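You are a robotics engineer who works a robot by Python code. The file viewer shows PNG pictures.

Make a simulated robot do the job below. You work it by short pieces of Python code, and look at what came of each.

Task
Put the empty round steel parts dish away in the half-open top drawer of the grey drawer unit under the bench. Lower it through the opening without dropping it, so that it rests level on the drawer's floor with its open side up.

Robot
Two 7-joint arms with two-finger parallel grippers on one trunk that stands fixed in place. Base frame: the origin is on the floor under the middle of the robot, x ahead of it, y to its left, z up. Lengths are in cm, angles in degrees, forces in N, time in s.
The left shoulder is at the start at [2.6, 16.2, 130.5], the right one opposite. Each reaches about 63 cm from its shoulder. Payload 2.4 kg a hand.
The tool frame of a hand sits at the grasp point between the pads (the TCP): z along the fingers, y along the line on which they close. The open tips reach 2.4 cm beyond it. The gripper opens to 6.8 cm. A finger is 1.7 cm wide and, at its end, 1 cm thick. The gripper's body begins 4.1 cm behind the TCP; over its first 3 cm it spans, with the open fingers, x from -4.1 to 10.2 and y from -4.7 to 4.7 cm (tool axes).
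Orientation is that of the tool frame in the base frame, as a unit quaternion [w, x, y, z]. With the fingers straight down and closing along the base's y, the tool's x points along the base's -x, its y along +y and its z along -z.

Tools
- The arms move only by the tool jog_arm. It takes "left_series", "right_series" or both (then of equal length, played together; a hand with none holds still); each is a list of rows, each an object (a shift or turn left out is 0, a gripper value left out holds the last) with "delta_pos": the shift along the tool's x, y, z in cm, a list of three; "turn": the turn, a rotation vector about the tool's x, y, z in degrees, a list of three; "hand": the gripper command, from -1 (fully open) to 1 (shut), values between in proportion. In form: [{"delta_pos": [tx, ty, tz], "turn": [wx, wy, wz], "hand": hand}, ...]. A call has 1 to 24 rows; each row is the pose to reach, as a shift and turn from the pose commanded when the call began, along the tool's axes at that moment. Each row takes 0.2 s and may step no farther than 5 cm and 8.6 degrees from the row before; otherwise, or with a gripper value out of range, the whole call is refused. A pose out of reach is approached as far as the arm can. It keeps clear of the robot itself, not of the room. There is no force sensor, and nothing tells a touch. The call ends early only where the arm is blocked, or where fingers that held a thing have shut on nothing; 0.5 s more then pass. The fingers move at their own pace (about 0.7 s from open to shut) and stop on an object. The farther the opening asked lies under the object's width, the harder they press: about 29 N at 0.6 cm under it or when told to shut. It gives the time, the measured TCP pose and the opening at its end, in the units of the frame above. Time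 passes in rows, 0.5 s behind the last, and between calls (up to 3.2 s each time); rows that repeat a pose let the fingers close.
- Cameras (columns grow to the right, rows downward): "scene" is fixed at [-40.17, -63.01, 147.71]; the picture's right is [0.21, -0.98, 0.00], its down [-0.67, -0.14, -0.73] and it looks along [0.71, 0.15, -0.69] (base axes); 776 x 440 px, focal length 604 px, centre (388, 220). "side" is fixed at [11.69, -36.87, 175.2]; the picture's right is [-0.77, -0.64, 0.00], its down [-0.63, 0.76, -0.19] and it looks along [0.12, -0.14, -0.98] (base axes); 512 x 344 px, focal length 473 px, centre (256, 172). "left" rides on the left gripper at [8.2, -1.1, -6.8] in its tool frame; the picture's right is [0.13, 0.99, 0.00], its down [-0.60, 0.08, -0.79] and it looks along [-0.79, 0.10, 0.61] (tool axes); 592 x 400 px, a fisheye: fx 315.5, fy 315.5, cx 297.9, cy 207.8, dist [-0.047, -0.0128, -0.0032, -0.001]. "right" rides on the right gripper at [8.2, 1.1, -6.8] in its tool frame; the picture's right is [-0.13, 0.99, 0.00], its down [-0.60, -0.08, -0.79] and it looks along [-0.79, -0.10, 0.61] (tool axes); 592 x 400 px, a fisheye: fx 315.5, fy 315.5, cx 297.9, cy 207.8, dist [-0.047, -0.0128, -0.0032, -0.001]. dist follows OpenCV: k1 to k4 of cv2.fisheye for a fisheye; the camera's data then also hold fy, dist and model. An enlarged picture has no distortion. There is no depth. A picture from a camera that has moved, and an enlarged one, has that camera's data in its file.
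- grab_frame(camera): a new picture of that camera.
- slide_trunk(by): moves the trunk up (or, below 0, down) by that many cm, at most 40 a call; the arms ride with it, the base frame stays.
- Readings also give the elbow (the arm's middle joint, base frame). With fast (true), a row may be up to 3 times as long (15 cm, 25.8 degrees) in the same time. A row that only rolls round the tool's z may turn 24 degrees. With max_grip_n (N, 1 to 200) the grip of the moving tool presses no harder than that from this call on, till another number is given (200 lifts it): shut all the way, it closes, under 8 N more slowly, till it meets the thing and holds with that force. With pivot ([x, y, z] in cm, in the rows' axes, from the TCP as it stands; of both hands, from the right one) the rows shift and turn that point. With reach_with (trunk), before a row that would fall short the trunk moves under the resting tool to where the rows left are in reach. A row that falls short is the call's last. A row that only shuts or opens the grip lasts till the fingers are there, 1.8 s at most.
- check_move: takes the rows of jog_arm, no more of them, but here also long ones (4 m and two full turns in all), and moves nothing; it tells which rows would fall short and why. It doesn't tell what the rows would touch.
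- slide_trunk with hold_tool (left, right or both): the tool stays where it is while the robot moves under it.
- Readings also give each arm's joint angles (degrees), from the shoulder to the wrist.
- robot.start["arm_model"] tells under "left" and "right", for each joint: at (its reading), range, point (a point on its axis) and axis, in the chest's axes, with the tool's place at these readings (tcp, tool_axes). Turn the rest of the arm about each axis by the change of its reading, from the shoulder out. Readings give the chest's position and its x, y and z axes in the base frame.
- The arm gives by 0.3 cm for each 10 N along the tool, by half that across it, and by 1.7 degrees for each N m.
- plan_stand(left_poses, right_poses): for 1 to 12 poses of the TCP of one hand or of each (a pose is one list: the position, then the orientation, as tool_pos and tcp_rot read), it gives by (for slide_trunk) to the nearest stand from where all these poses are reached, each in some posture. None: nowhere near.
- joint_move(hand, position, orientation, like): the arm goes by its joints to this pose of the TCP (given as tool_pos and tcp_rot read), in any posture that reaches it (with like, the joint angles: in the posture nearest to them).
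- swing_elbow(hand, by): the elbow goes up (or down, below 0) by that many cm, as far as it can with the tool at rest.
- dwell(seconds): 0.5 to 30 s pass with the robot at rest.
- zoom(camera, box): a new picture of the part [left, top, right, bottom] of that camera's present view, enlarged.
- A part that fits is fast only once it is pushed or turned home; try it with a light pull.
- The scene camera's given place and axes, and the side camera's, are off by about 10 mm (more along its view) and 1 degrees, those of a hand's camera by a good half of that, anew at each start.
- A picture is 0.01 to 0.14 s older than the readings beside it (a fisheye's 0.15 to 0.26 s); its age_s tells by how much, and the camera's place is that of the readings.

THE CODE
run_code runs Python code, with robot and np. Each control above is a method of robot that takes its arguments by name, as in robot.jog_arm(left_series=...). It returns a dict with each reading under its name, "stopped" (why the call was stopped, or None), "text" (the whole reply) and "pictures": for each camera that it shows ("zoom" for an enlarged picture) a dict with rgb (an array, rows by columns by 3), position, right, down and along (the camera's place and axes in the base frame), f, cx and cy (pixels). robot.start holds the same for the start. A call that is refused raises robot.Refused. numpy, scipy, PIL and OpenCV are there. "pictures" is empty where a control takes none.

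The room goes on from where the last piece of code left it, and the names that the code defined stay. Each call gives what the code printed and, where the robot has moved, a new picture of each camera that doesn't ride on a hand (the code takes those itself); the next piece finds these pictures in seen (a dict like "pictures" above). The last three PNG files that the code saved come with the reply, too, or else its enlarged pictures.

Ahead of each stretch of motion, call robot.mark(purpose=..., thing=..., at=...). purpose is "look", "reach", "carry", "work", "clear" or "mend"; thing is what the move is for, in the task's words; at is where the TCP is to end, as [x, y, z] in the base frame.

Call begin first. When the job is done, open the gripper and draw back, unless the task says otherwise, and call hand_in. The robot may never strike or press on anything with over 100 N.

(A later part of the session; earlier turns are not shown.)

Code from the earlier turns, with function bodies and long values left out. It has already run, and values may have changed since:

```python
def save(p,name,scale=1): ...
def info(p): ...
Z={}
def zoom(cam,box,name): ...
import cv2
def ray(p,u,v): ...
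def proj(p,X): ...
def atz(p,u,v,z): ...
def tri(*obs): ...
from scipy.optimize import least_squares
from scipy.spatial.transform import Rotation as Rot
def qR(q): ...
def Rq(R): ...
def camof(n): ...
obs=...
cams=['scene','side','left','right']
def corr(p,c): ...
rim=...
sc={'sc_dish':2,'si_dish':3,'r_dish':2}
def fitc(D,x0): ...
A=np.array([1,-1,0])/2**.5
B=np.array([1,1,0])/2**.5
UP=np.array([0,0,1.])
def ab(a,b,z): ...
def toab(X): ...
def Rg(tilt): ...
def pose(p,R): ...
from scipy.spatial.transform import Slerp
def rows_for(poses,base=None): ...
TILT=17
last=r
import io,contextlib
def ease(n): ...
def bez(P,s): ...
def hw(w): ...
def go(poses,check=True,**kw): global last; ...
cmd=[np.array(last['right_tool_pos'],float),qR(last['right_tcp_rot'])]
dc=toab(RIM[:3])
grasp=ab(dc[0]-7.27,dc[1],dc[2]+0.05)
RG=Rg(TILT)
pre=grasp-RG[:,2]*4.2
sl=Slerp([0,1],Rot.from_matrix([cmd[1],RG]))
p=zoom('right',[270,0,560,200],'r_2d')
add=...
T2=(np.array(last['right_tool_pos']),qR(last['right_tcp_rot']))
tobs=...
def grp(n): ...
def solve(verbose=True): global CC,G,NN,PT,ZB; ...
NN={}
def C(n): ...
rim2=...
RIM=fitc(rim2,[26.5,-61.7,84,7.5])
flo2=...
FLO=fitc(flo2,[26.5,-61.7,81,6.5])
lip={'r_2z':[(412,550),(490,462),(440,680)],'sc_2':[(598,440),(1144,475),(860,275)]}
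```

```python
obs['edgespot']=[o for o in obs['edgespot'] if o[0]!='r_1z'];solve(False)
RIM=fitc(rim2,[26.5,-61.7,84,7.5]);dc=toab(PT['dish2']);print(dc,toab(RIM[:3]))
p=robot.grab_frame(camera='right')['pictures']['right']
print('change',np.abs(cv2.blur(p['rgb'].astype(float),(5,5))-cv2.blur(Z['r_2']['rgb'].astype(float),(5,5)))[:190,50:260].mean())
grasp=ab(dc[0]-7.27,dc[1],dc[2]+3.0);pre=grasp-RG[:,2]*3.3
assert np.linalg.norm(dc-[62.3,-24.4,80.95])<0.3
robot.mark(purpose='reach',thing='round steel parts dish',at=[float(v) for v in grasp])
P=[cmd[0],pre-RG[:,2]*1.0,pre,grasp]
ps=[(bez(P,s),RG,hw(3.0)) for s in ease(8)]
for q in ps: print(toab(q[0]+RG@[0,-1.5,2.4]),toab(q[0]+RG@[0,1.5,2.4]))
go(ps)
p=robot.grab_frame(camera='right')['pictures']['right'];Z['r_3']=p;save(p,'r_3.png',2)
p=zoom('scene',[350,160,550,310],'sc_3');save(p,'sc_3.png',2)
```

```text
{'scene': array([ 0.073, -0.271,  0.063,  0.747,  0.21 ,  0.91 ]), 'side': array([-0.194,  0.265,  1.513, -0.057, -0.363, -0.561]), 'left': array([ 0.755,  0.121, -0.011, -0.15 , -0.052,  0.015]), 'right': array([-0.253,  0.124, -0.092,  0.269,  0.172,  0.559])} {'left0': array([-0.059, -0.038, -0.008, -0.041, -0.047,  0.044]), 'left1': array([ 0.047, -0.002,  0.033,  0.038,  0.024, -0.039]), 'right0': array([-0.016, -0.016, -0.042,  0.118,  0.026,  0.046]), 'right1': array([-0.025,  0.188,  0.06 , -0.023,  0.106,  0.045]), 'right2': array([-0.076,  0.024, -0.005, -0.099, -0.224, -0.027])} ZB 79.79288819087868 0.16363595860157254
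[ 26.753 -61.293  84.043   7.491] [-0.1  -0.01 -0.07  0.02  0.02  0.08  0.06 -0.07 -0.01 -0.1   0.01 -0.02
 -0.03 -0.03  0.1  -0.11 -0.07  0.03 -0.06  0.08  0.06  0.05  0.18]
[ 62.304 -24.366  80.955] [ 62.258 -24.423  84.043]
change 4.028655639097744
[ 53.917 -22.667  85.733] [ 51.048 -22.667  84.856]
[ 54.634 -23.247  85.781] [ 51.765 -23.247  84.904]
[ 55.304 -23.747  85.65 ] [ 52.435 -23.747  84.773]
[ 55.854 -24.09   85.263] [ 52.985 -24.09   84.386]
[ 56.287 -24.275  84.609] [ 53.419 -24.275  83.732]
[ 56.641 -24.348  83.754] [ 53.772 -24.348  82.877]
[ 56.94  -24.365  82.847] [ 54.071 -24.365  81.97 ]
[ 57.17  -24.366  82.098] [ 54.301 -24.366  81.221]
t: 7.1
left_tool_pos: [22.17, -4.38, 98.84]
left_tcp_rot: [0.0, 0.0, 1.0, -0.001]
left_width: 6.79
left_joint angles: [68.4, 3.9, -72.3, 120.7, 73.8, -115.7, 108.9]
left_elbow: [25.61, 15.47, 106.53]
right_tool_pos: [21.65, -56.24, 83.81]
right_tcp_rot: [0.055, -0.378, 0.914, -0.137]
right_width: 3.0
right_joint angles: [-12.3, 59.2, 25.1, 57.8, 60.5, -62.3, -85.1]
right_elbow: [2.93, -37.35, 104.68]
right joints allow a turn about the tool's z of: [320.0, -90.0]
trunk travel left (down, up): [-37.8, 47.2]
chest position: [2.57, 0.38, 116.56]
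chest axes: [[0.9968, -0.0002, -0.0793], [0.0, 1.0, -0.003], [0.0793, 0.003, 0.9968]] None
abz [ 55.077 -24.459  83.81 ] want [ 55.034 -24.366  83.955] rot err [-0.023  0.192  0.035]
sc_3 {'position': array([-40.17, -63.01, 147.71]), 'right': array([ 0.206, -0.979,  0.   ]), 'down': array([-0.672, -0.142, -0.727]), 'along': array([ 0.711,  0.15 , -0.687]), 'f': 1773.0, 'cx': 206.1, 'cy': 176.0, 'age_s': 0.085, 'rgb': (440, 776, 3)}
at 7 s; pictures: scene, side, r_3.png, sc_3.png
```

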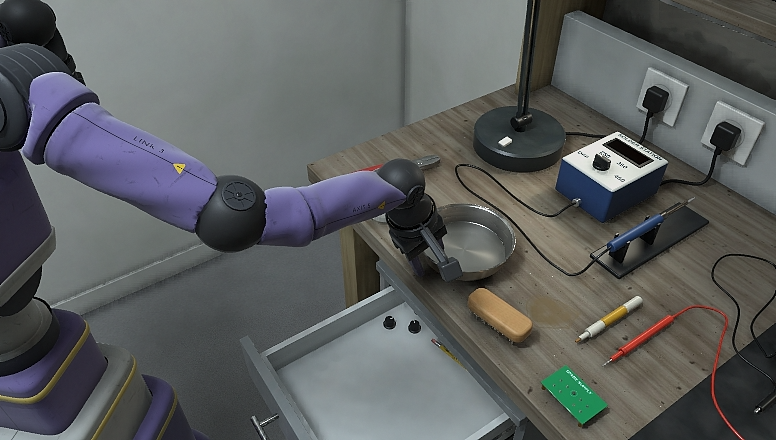

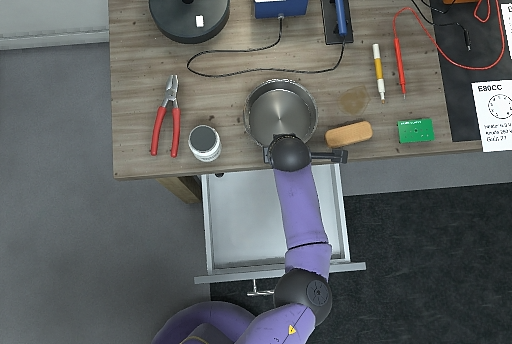

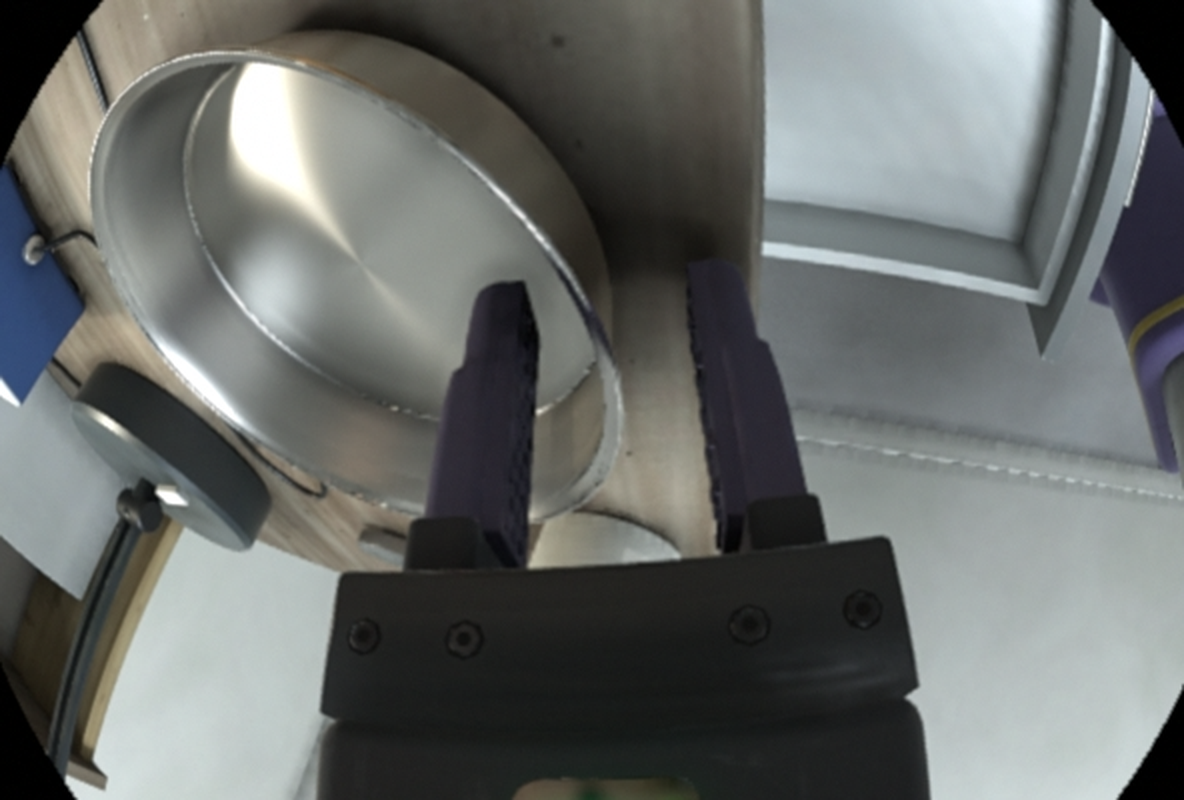

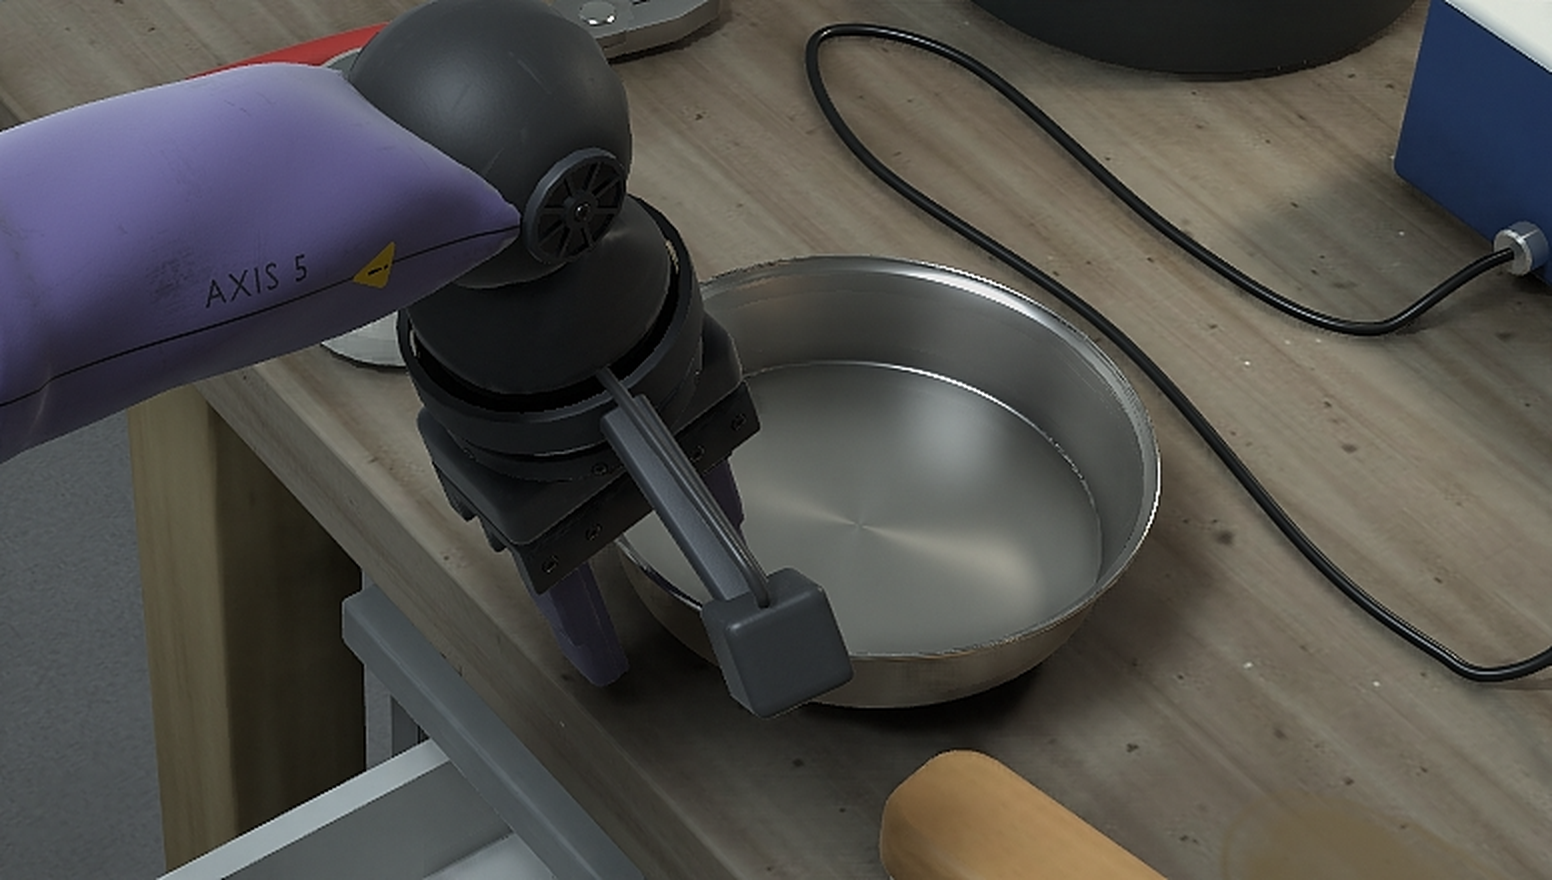

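```python
T3=(np.array(last['right_tool_pos']),qR(last['right_tcp_rot']))
p=zoom('right',[40,10,330,270],'r_3z');save(p,'r_3z.png',2)
go([(cmd[0],cmd[1],1.0)],check=False)
T4=(np.array(last['right_tool_pos']),qR(last['right_tcp_rot']))
p=robot.grab_frame(camera='right')['pictures']['right'];Z['r_4']=p;save(p,'r_4.png',2)
p=zoom('scene',[350,160,550,310],'sc_4');save(p,'sc_4.png',2)
```

```text
r_3z {'position': array([ 13.73, -59.87,  89.9 ]), 'right': array([-0.577,  0.763, -0.29 ]), 'down': array([0.32 , 0.538, 0.779]), 'along': array([ 0.751,  0.357, -0.555]), 'f': 243.7, 'cx': 522.4, 'cy': 522.4, 'age_s': 0.206, 'rgb': (592, 592, 3)}
t: 7.9
left_tool_pos: [22.15, -4.34, 98.84]
left_tcp_rot: [0.0, 0.0, 1.0, -0.001]
left_width: 6.79
left_joint angles: [68.4, 3.9, -72.3, 120.6, 73.7, -115.7, 108.9]
left_elbow: [25.78, 15.43, 106.53]
right_tool_pos: [21.65, -56.23, 84.1]
right_tcp_rot: [0.057, -0.377, 0.913, -0.145]
right_width: 0.43
right_joint angles: [-13.6, 59.0, 26.1, 59.1, 60.1, -61.8, -84.4]
right_elbow: [2.5, -37.35, 104.89]
right joints allow a turn about the tool's z of: [320.0, -90.0]
trunk travel left (down, up): [-37.8, 47.2]
chest position: [2.53, 0.54, 116.51]
chest axes: [[0.9969, -0.0003, -0.079], [0.0, 1.0, -0.0037], [0.079, 0.0037, 0.9969]] None
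abz [ 55.069 -24.452  84.1  ] want [ 55.034 -24.366  83.955] rot err [0.924 0.339 0.075]
sc_4 {'position': array([-40.17, -63.01, 147.71]), 'right': array([ 0.206, -0.979,  0.   ]), 'down': array([-0.672, -0.142, -0.727]), 'along': array([ 0.711,  0.15 , -0.687]), 'f': 1773.0, 'cx': 206.1, 'cy': 176.0, 'age_s': 0.084, 'rgb': (440, 776, 3)}
at 8 s; pictures: scene, side, r_3z.png, r_4.png, sc_4.png
```

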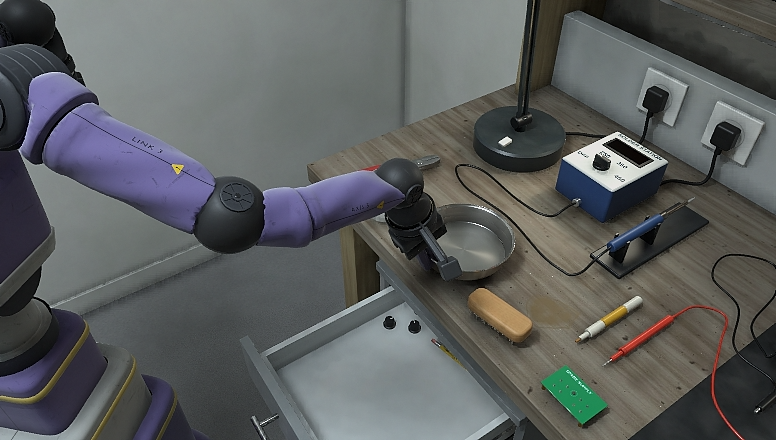

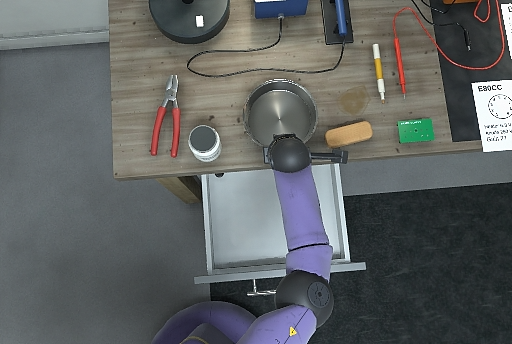

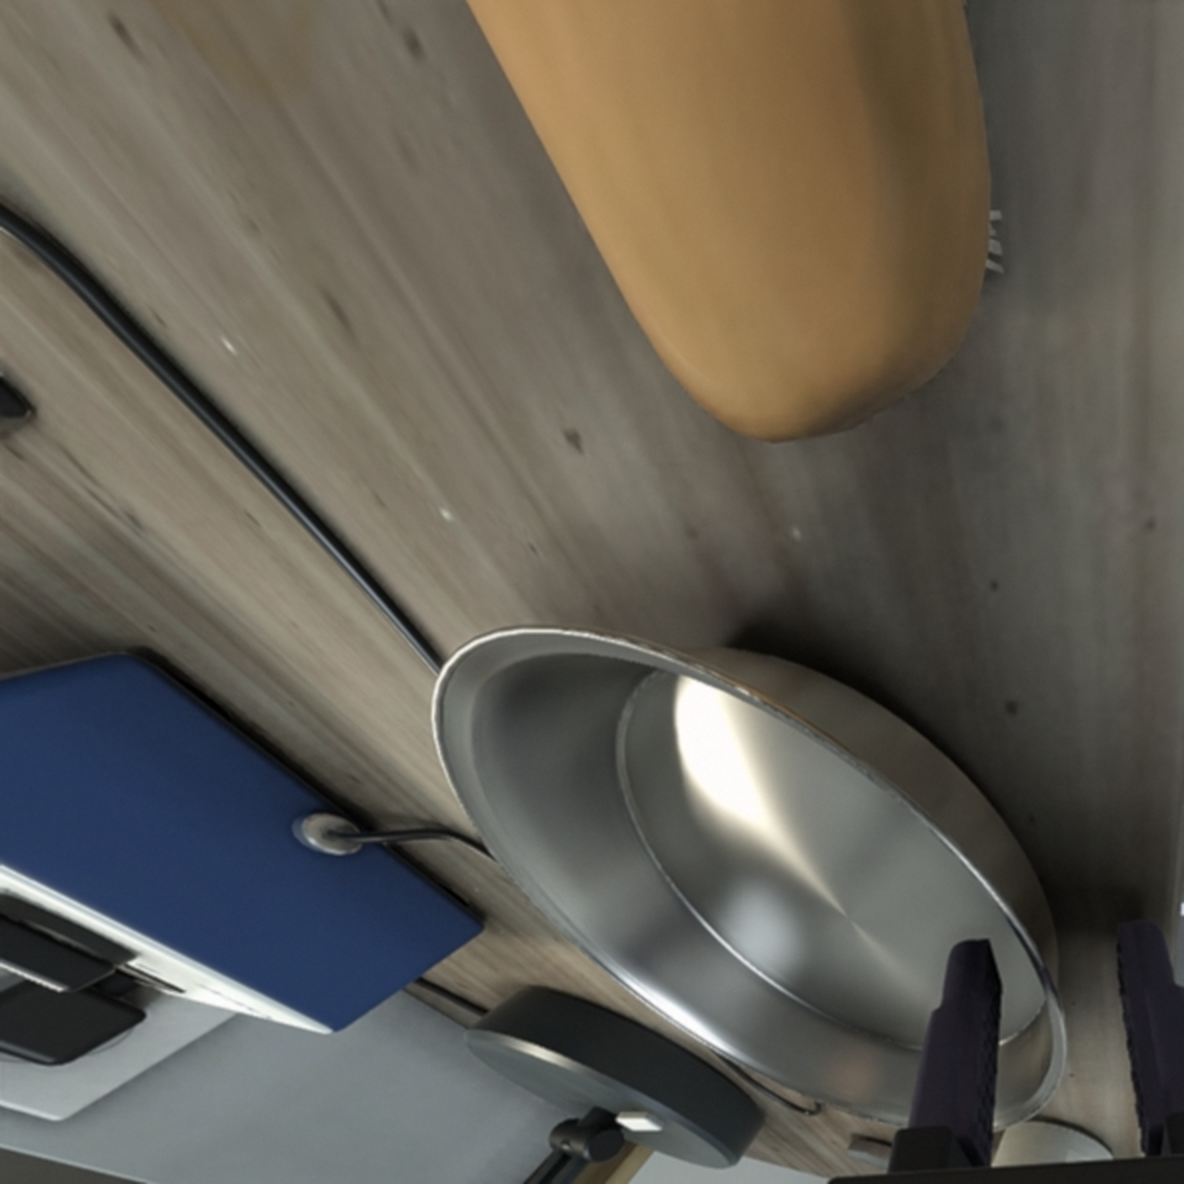

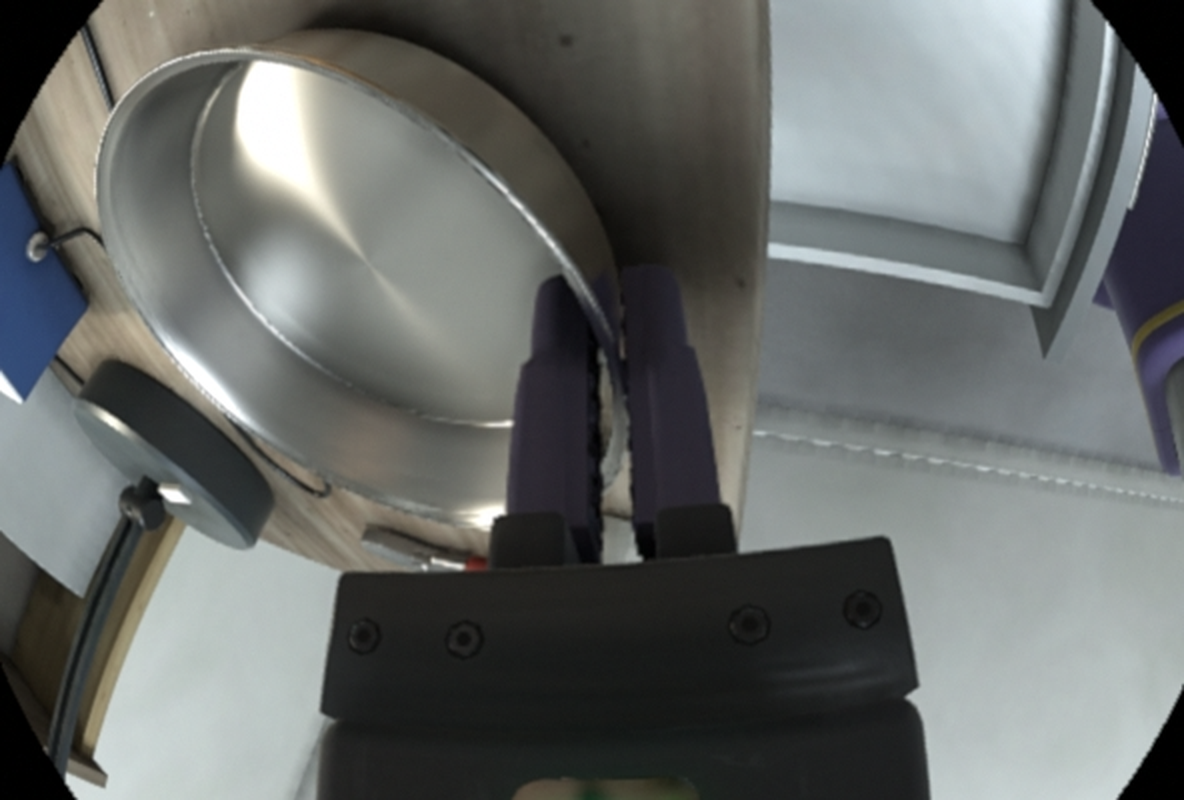

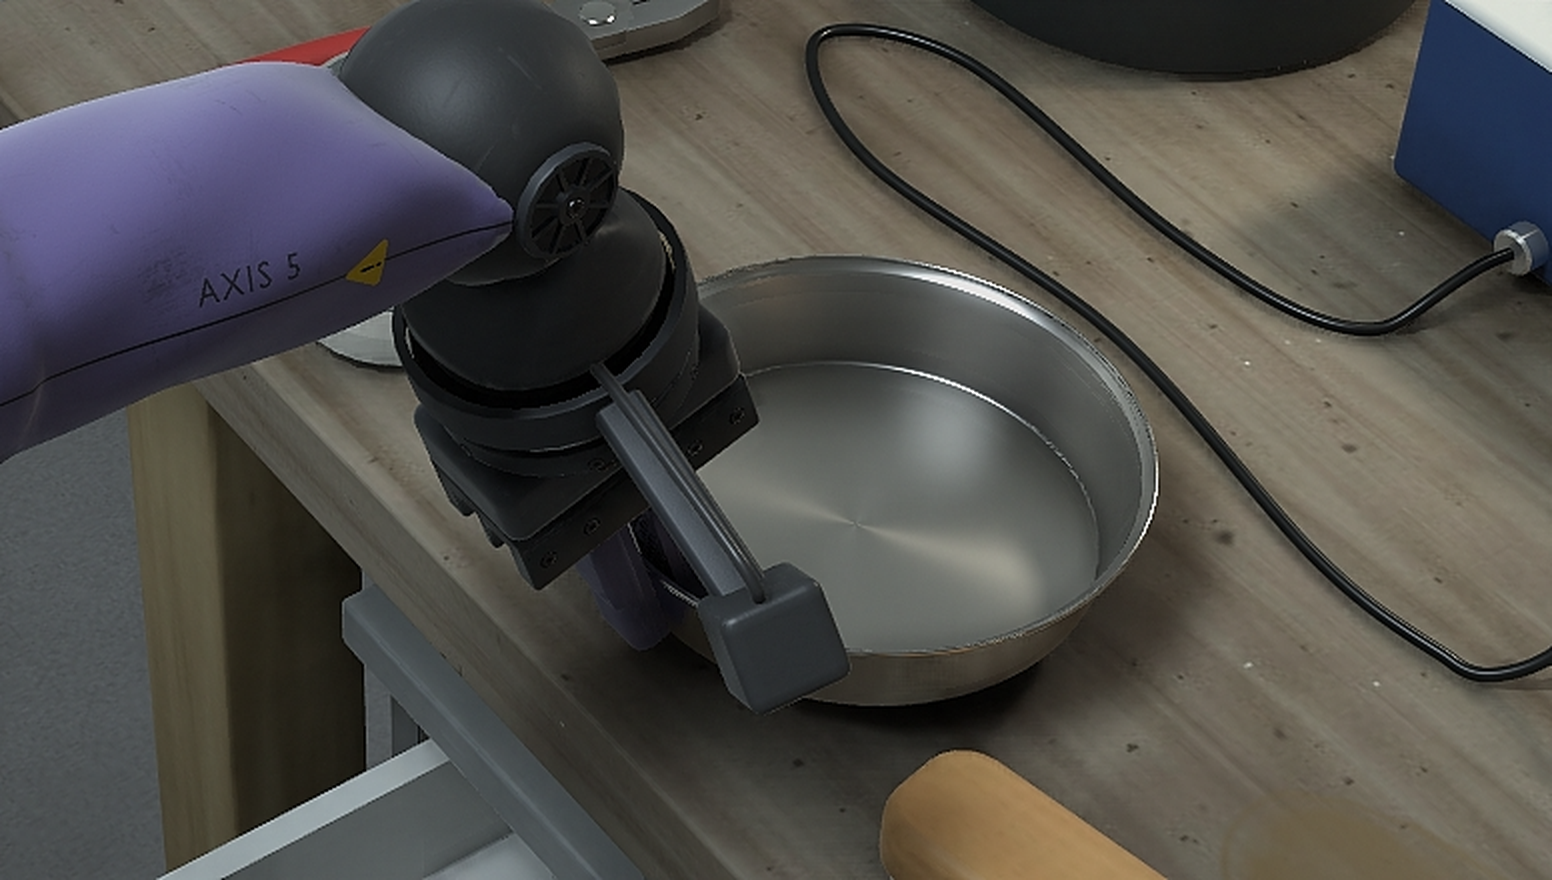

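```python
place=ab(40.3,-23.0,52.9)
robot.mark(purpose='carry',thing='round steel parts dish',at=[float(v) for v in place])
def path(P,R1,n,h=None):
    sl=Slerp([0,1],Rot.from_matrix([cmd[1],R1]))
    return [(bez([cmd[0]]+P,s),sl(min(s,1)).as_matrix(),h) for s in ease(n)]
go(path([cmd[0]+UP*3,cmd[0]+UP*4-A*2],Rg(20),6,1.0))
p=robot.grab_frame(camera='right')['pictures']['right'];Z['r_5']=p;save(p,'r_5.png',2)
p=zoom('scene',[350,160,550,310],'sc_5');save(p,'sc_5.png',2)
p=zoom('side',[170,70,350,205],'si_5');save(p,'si_5.png',3)
```

```text
t: 9.6
left_tool_pos: [22.17, -4.39, 98.84]
left_tcp_rot: [-0.001, 0.0, 1.0, 0.0]
left_width: 6.79
left_joint angles: [68.4, 4.0, -72.3, 120.7, 73.8, -115.7, 108.9]
left_elbow: [25.78, 15.3, 106.34]
right_tool_pos: [20.01, -54.85, 87.99]
right_tcp_rot: [0.066, -0.377, 0.91, -0.158]
right_width: 0.42
right_joint angles: [-30.4, 55.6, 43.9, 77.7, 58.6, -68.3, -78.2]
right_elbow: [-1.88, -37.16, 105.21]
right joints allow a turn about the tool's z of: [340.0, -100.0]
trunk travel left (down, up): [-37.8, 47.2]
chest position: [2.54, 0.41, 116.54]
chest axes: [[0.9969, -0.0002, -0.0791], [0.0, 1.0, -0.0027], [0.0791, 0.0027, 0.9969]] None
abz [ 52.934 -24.636  87.99 ] want [ 53.034 -24.366  87.955] rot err [-0.277 -0.059  0.003]
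sc_5 {'position': array([-40.17, -63.01, 147.71]), 'right': array([ 0.206, -0.979,  0.   ]), 'down': array([-0.672, -0.142, -0.727]), 'along': array([ 0.711,  0.15 , -0.687]), 'f': 1773.0, 'cx': 206.1, 'cy': 176.0, 'age_s': 0.066, 'rgb': (440, 776, 3)}
si_5 {'position': array([ 11.69, -36.87, 175.2 ]), 'right': array([-0.77 , -0.638,  0.   ]), 'down': array([-0.627,  0.756, -0.186]), 'along': array([ 0.118, -0.143, -0.983]), 'f': 1204.2, 'cx': 245.8, 'cy': 259.9, 'age_s': 0.074, 'rgb': (344, 512, 3)}
at 10 s; pictures: scene, side, r_5.png, sc_5.png, si_5.png
```

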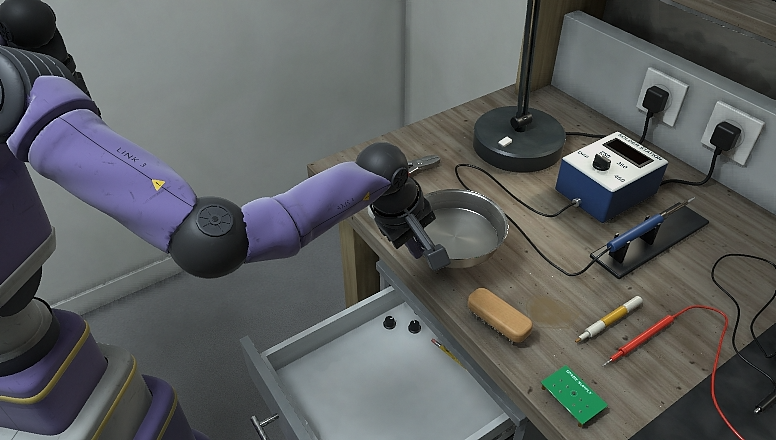

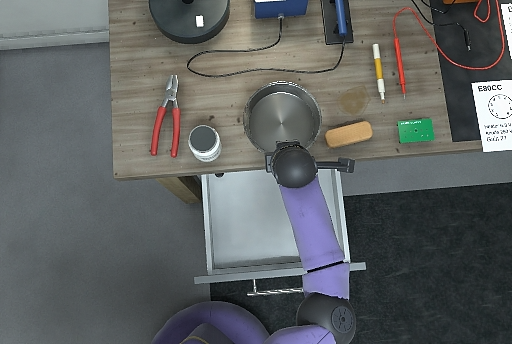

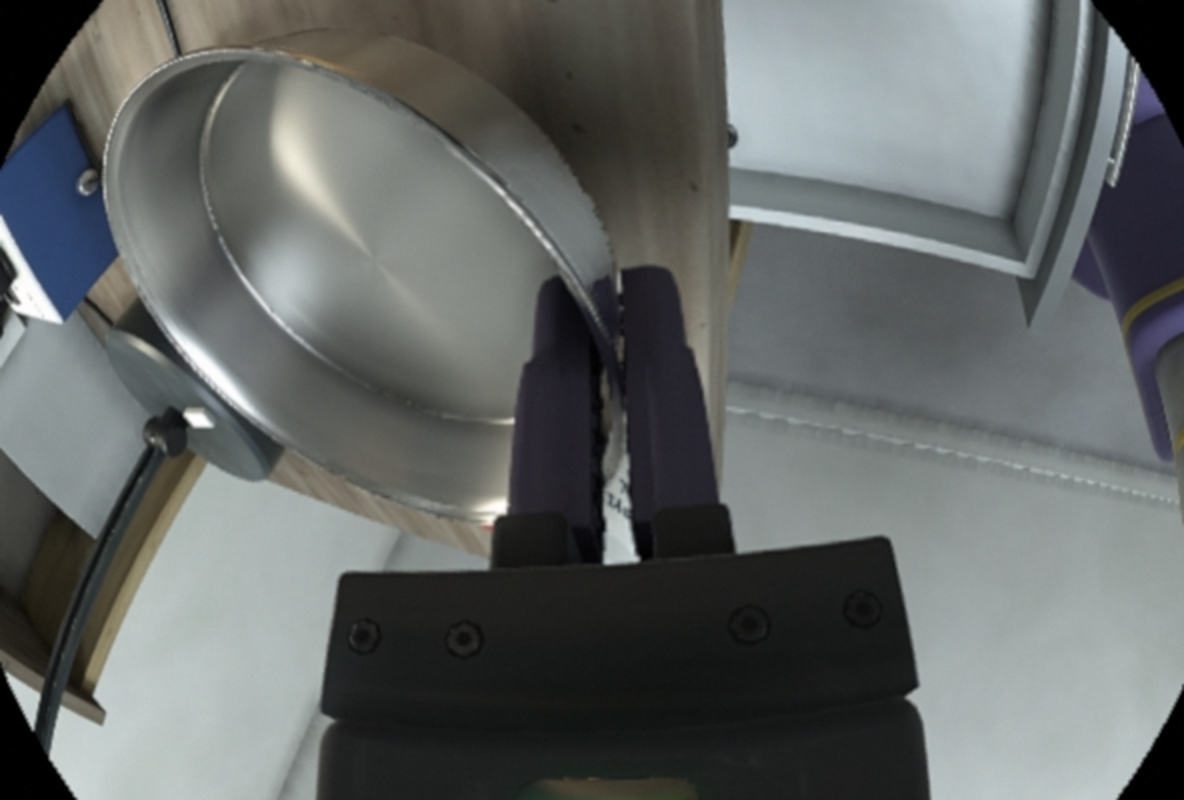

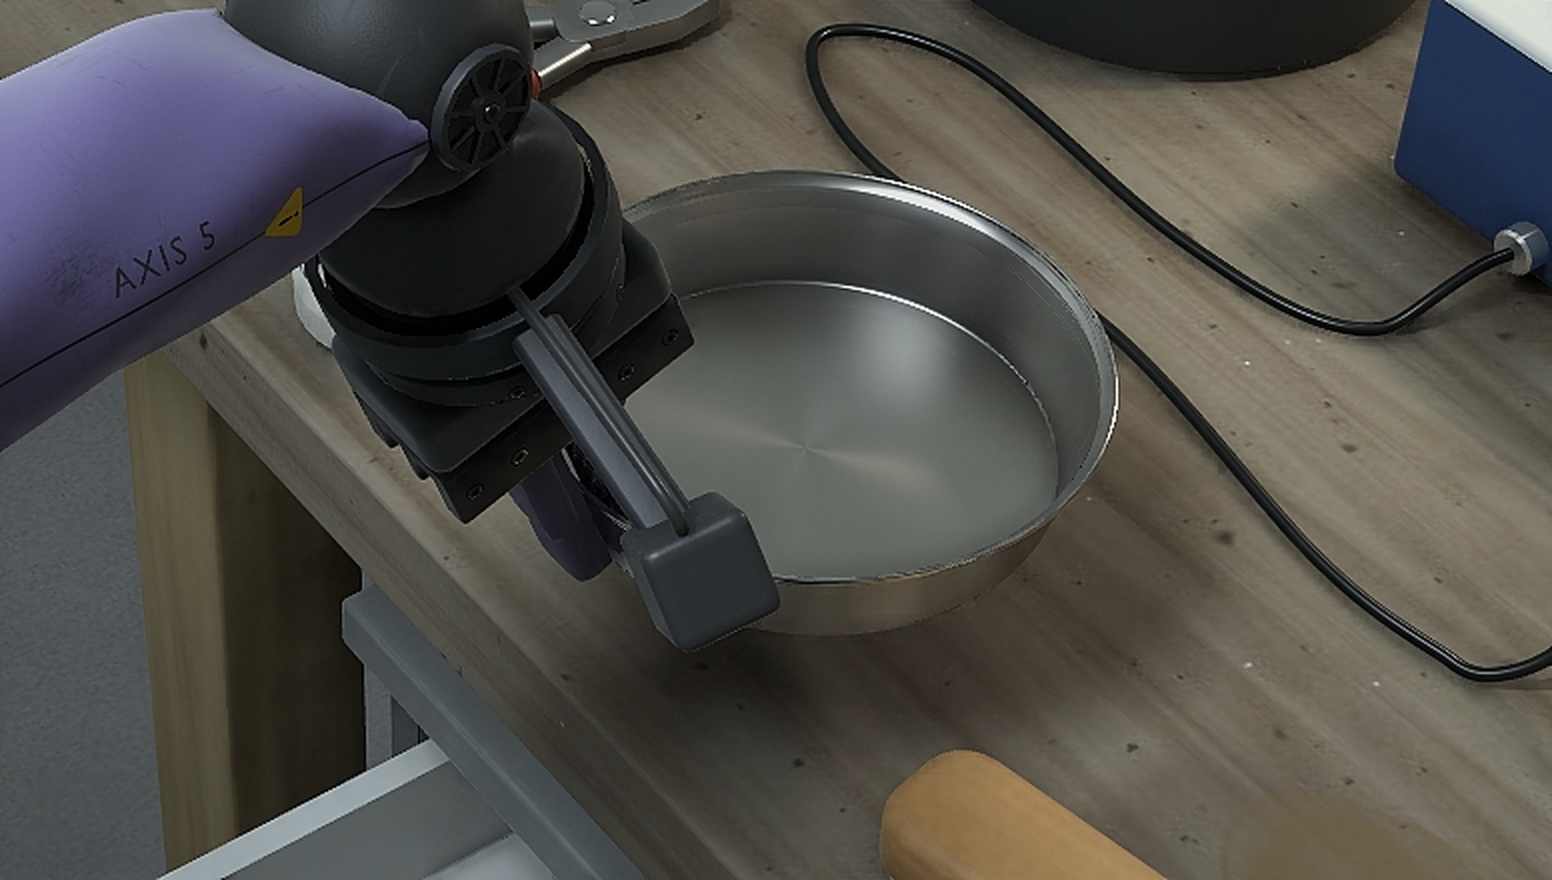

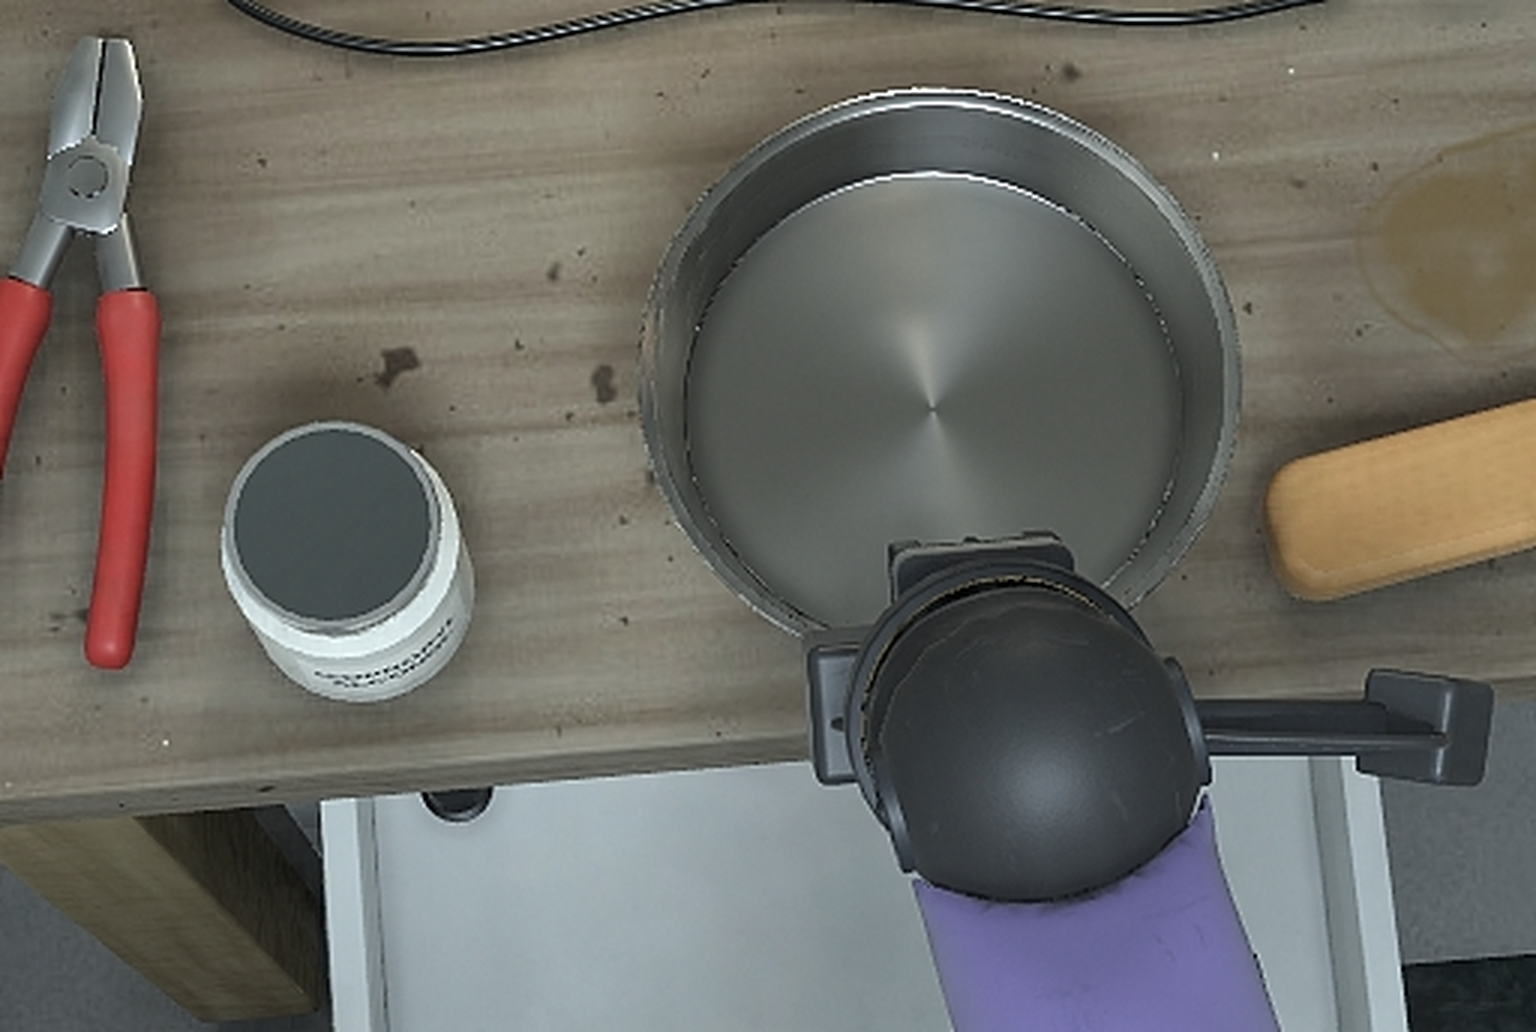

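```python
def fitdish(rimp,flop,cen,x0,S):
    def r(x):
        n=UP+np.radians(x[3])*A+np.radians(x[4])*B;n/=np.linalg.norm(n);c=ab(*x[:3]);out=[]
        for D,h,rad in((rimp,3.06,7.5),(flop,0.03,6.33)):
            cc=c+n*h
            for k in D:
                q=C(k)
                for u,v in D[k]:
                    o,d=ray(q,u/S[k],v/S[k]);X=o+d*((cc-o)@n)/(d@n);out.append(np.linalg.norm(X-cc)-rad)
        for k,(u,v) in cen.items():
            o,d=ray(C(k),u/S[k],v/S[k]);out+=list(np.cross(c-o,d)*2)
        return out
    s=least_squares(r,x0,loss='soft_l1',f_scale=0.1);print(s.x,'rms',np.sqrt(np.mean(s.fun**2)));return s.x
sc.update({'sc_5':2,'si_5':3,'r_5':2,'r_3':2})
fitdish({'sc_2':rim2['sc_2'],'si_2':rim2['si_2'],'r_3':[(89,185),(220,48),(140,76),(400,104),(500,187),(570,270),(623,420),(130,313),(200,402),(350,494)]},{'sc_2':flo2['sc_2'],'si_2':flo2['si_2'],'r_3':[(186,160),(210,258),(260,324),(390,407)]},{'sc_2':(861,526),'si_2':(920,377),'r_3':(358,261)},[62,-24,81,0,0],sc)
x5=fitdish({'sc_5':[(800,169),(1119,390),(1000,219),(1060,512),(830,584),(660,195),(950,570)],'si_5':[(640,385),(1241,370),(930,87),(725,178),(1150,170),(1160,585),(725,590)],'r_5':[(103,180),(225,46),(150,74),(400,101),(500,183),(570,268),(140,305),(210,396),(350,484)]},
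{'sc_5':[(800,281),(1057,465),(970,329),(700,292)],'si_5':[(687,405),(1183,400),(930,173),(760,235),(1100,232)],'r_5':[(203,160),(225,252),(270,317),(400,404)]},{'sc_5':(805,449),'si_5':(933,410),'r_5':(373,257)},[60,-24,85,0,0],sc)
T5=(np.array(last['right_tool_pos']),qR(last['right_tcp_rot']))
# drawer model: left wall b, right wall b, front wall a, top z, floor z, yaw
E={'lt':[('sc_dr',125,246),('sc_dr',420,92),('si_dr',112,251.5),('si_dr',98.5,34),('l_dr',494,292),('l_dr',411.5,447.5),('r_dish',464.5,270),('r_dish',591,123.5),('r_1z',853/2,509/2),('r_1z',591,171/2),('r_2d',60,460),('r_2d',236,465.5)],
'lf':[('sc_dr',148,279),('sc_dr',444,121),('r_dish',445,254),('r_dish',591,77.5),('r_1z',807/2,474/2),('r_1z',591,35),('r_2d',56,442.5),('r_2d',229,445)],
'rt':[('sc_dr',585,438),('sc_dr',676,377),('l_dr',49,2.5),('l_dr',68,171.5),('r_r',541,398.5),('r_r',591,240)],
'rf':[('l_dr',114.5,2.5),('l_dr',125.5,210)],
'ft':[('sc_dr',125,246),('sc_dr',243,438),('si_dr',112,251.5),('si_dr',382.5,229),('l_dr',270,1.5),('r_2d',236,465.5)],
'ff':[('r_2d',229,445),('r_2d',887/2,2)]}
def fitdrawer():
    def r(x):
        bl,br,af,zt,zf,w=x;out=[]
        for k,L in E.items():
            for n,u,v in L:
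                a,b,_=toab(atz(C(n),u,v,zt if k[1]=='t' else zf))
                out.append({'l':b-bl-w*(a-45),'r':b-br-w*(a-45),'f':a-af+w*(b+22)}[k[0]])
        return out
    s=least_squares(r,[-6,-39,33,54,48.7,0]);print(s.x,np.round(s.fun,2));return s.x
DR=fitdrawer()
```

```text
[ 62.406 -24.36   80.646  -0.214  -0.362] rms 0.12244630026281292
[ 60.228 -24.349  84.797  -1.177  -0.564] rms 0.11415372745482268
[ -6.096 -39.203  33.142  54.548  48.861   0.001] [-0.05 -0.02 -0.03 -0.1  -0.   -0.    0.04  0.05  0.14  0.02  0.01 -0.1
 -0.01 -0.05 -0.04 -0.04 -0.01  0.01  0.12  0.06  0.06  0.    0.08 -0.07
  0.05 -0.14  0.01  0.    0.03 -0.07  0.03 -0.01 -0.07  0.02  0.09 -0.04]
at 10 s; pictures: none, as the robot has not moved
```

```python
RL=Rg(19.2)
ps=path([ab(36,-23,88.5),ab(34.8,-22.6,88.5),ab(34.8,-22.6,82.5)],RL,12,1.0)
for q in ps: print(toab(q[0])+[14.8,0,-4.2])
r=go(ps)
if r and r['stopped'] is None and r['right_width']>0.3 and toab(r['right_tool_pos'])[0]<35.5:
    p=robot.grab_frame(camera='right')['pictures']['right'];Z['r_6']=p;save(p,'r_6.png',2)
    last=robot.slide_trunk(by=-18);print(last['text'],last['stopped'],toab(last['right_tool_pos']))
    p=robot.grab_frame(camera='right')['pictures']['right'];Z['r_7']=p;save(p,'r_7.png',2)
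    p=zoom('left',[20,0,200,130],'l_7z');save(p,'l_7z.png',2)
```

```text
[ 65.326 -24.163  83.834]
[ 62.346 -23.914  83.918]
[ 59.291 -23.649  83.974]
[ 56.482 -23.392  83.954]
[ 54.13  -23.162  83.806]
[ 52.329 -22.971  83.482]
[ 51.077 -22.824  82.947]
[ 50.297 -22.72   82.195]
[ 49.871 -22.654  81.259]
[ 49.678 -22.618  80.215]
[ 49.612 -22.603  79.18 ]
[ 49.6 -22.6  78.3]
t: 12.3
left_tool_pos: [22.16, -4.38, 98.84]
left_tcp_rot: [0.0, 0.0, 1.0, -0.001]
left_width: 6.79
left_joint angles: [68.3, 3.9, -72.4, 120.4, 73.6, -115.6, 108.7]
left_elbow: [25.78, 15.3, 106.34]
right_tool_pos: [8.55, -40.79, 82.32]
right_tcp_rot: [0.063, -0.377, 0.911, -0.155]
right_width: 0.42
right_joint angles: [-47.9, 12.8, 50.4, 118.8, 40.3, -67.6, -77.6]
right_elbow: [-13.38, -23.36, 101.1]
right joints allow a turn about the tool's z of: [360.0, -120.0]
trunk travel left (down, up): [-37.8, 47.2]
chest position: [2.51, 0.33, 116.6]
chest axes: [[0.9969, -0.0003, -0.0784], [0.0, 1.0, -0.0033], [0.0784, 0.0033, 0.9969]] None
abz [ 34.889 -22.797  82.32 ] want [ 34.8 -22.6  82.5] rot err [0.063 0.132 0.015]
t: 14.9
left_tool_pos: [22.36, -4.19, 80.96]
left_tcp_rot: [0.0, 0.0, 1.0, 0.0]
left_width: 6.79
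left_joint angles: [75.3, 2.4, -74.9, 125.7, 75.7, -115.4, 116.6]
left_elbow: [28.53, 14.78, 88.62]
right_tool_pos: [8.46, -40.8, 64.56]
right_tcp_rot: [0.063, -0.377, 0.911, -0.155]
right_width: 0.42
right_joint angles: [-64.5, 26.4, 42.2, 119.0, 44.4, -46.1, -58.8]
right_elbow: [-12.81, -28.21, 90.99]
trunk travel left (down, up): [-19.8, 65.2]
chest position: [5.12, 0.25, 98.86]
chest axes: [[0.9816, -0.0006, -0.1911], [0.0, 1.0, -0.0033], [0.1911, 0.0032, 0.9816]] None [ 34.832 -22.868  64.56 ]
l_7z {'position': array([14.08, -5.21, 87.74]), 'right': array([-0.129,  0.992, -0.001]), 'down': array([0.607, 0.08 , 0.791]), 'along': array([ 0.784,  0.101, -0.612]), 'f': 314.6, 'cx': 674.4, 'cy': 674.4, 'age_s': 0.185, 'rgb': (592, 592, 3)}
at 15 s; pictures: scene, side, r_6.png, r_7.png, l_7z.png
```

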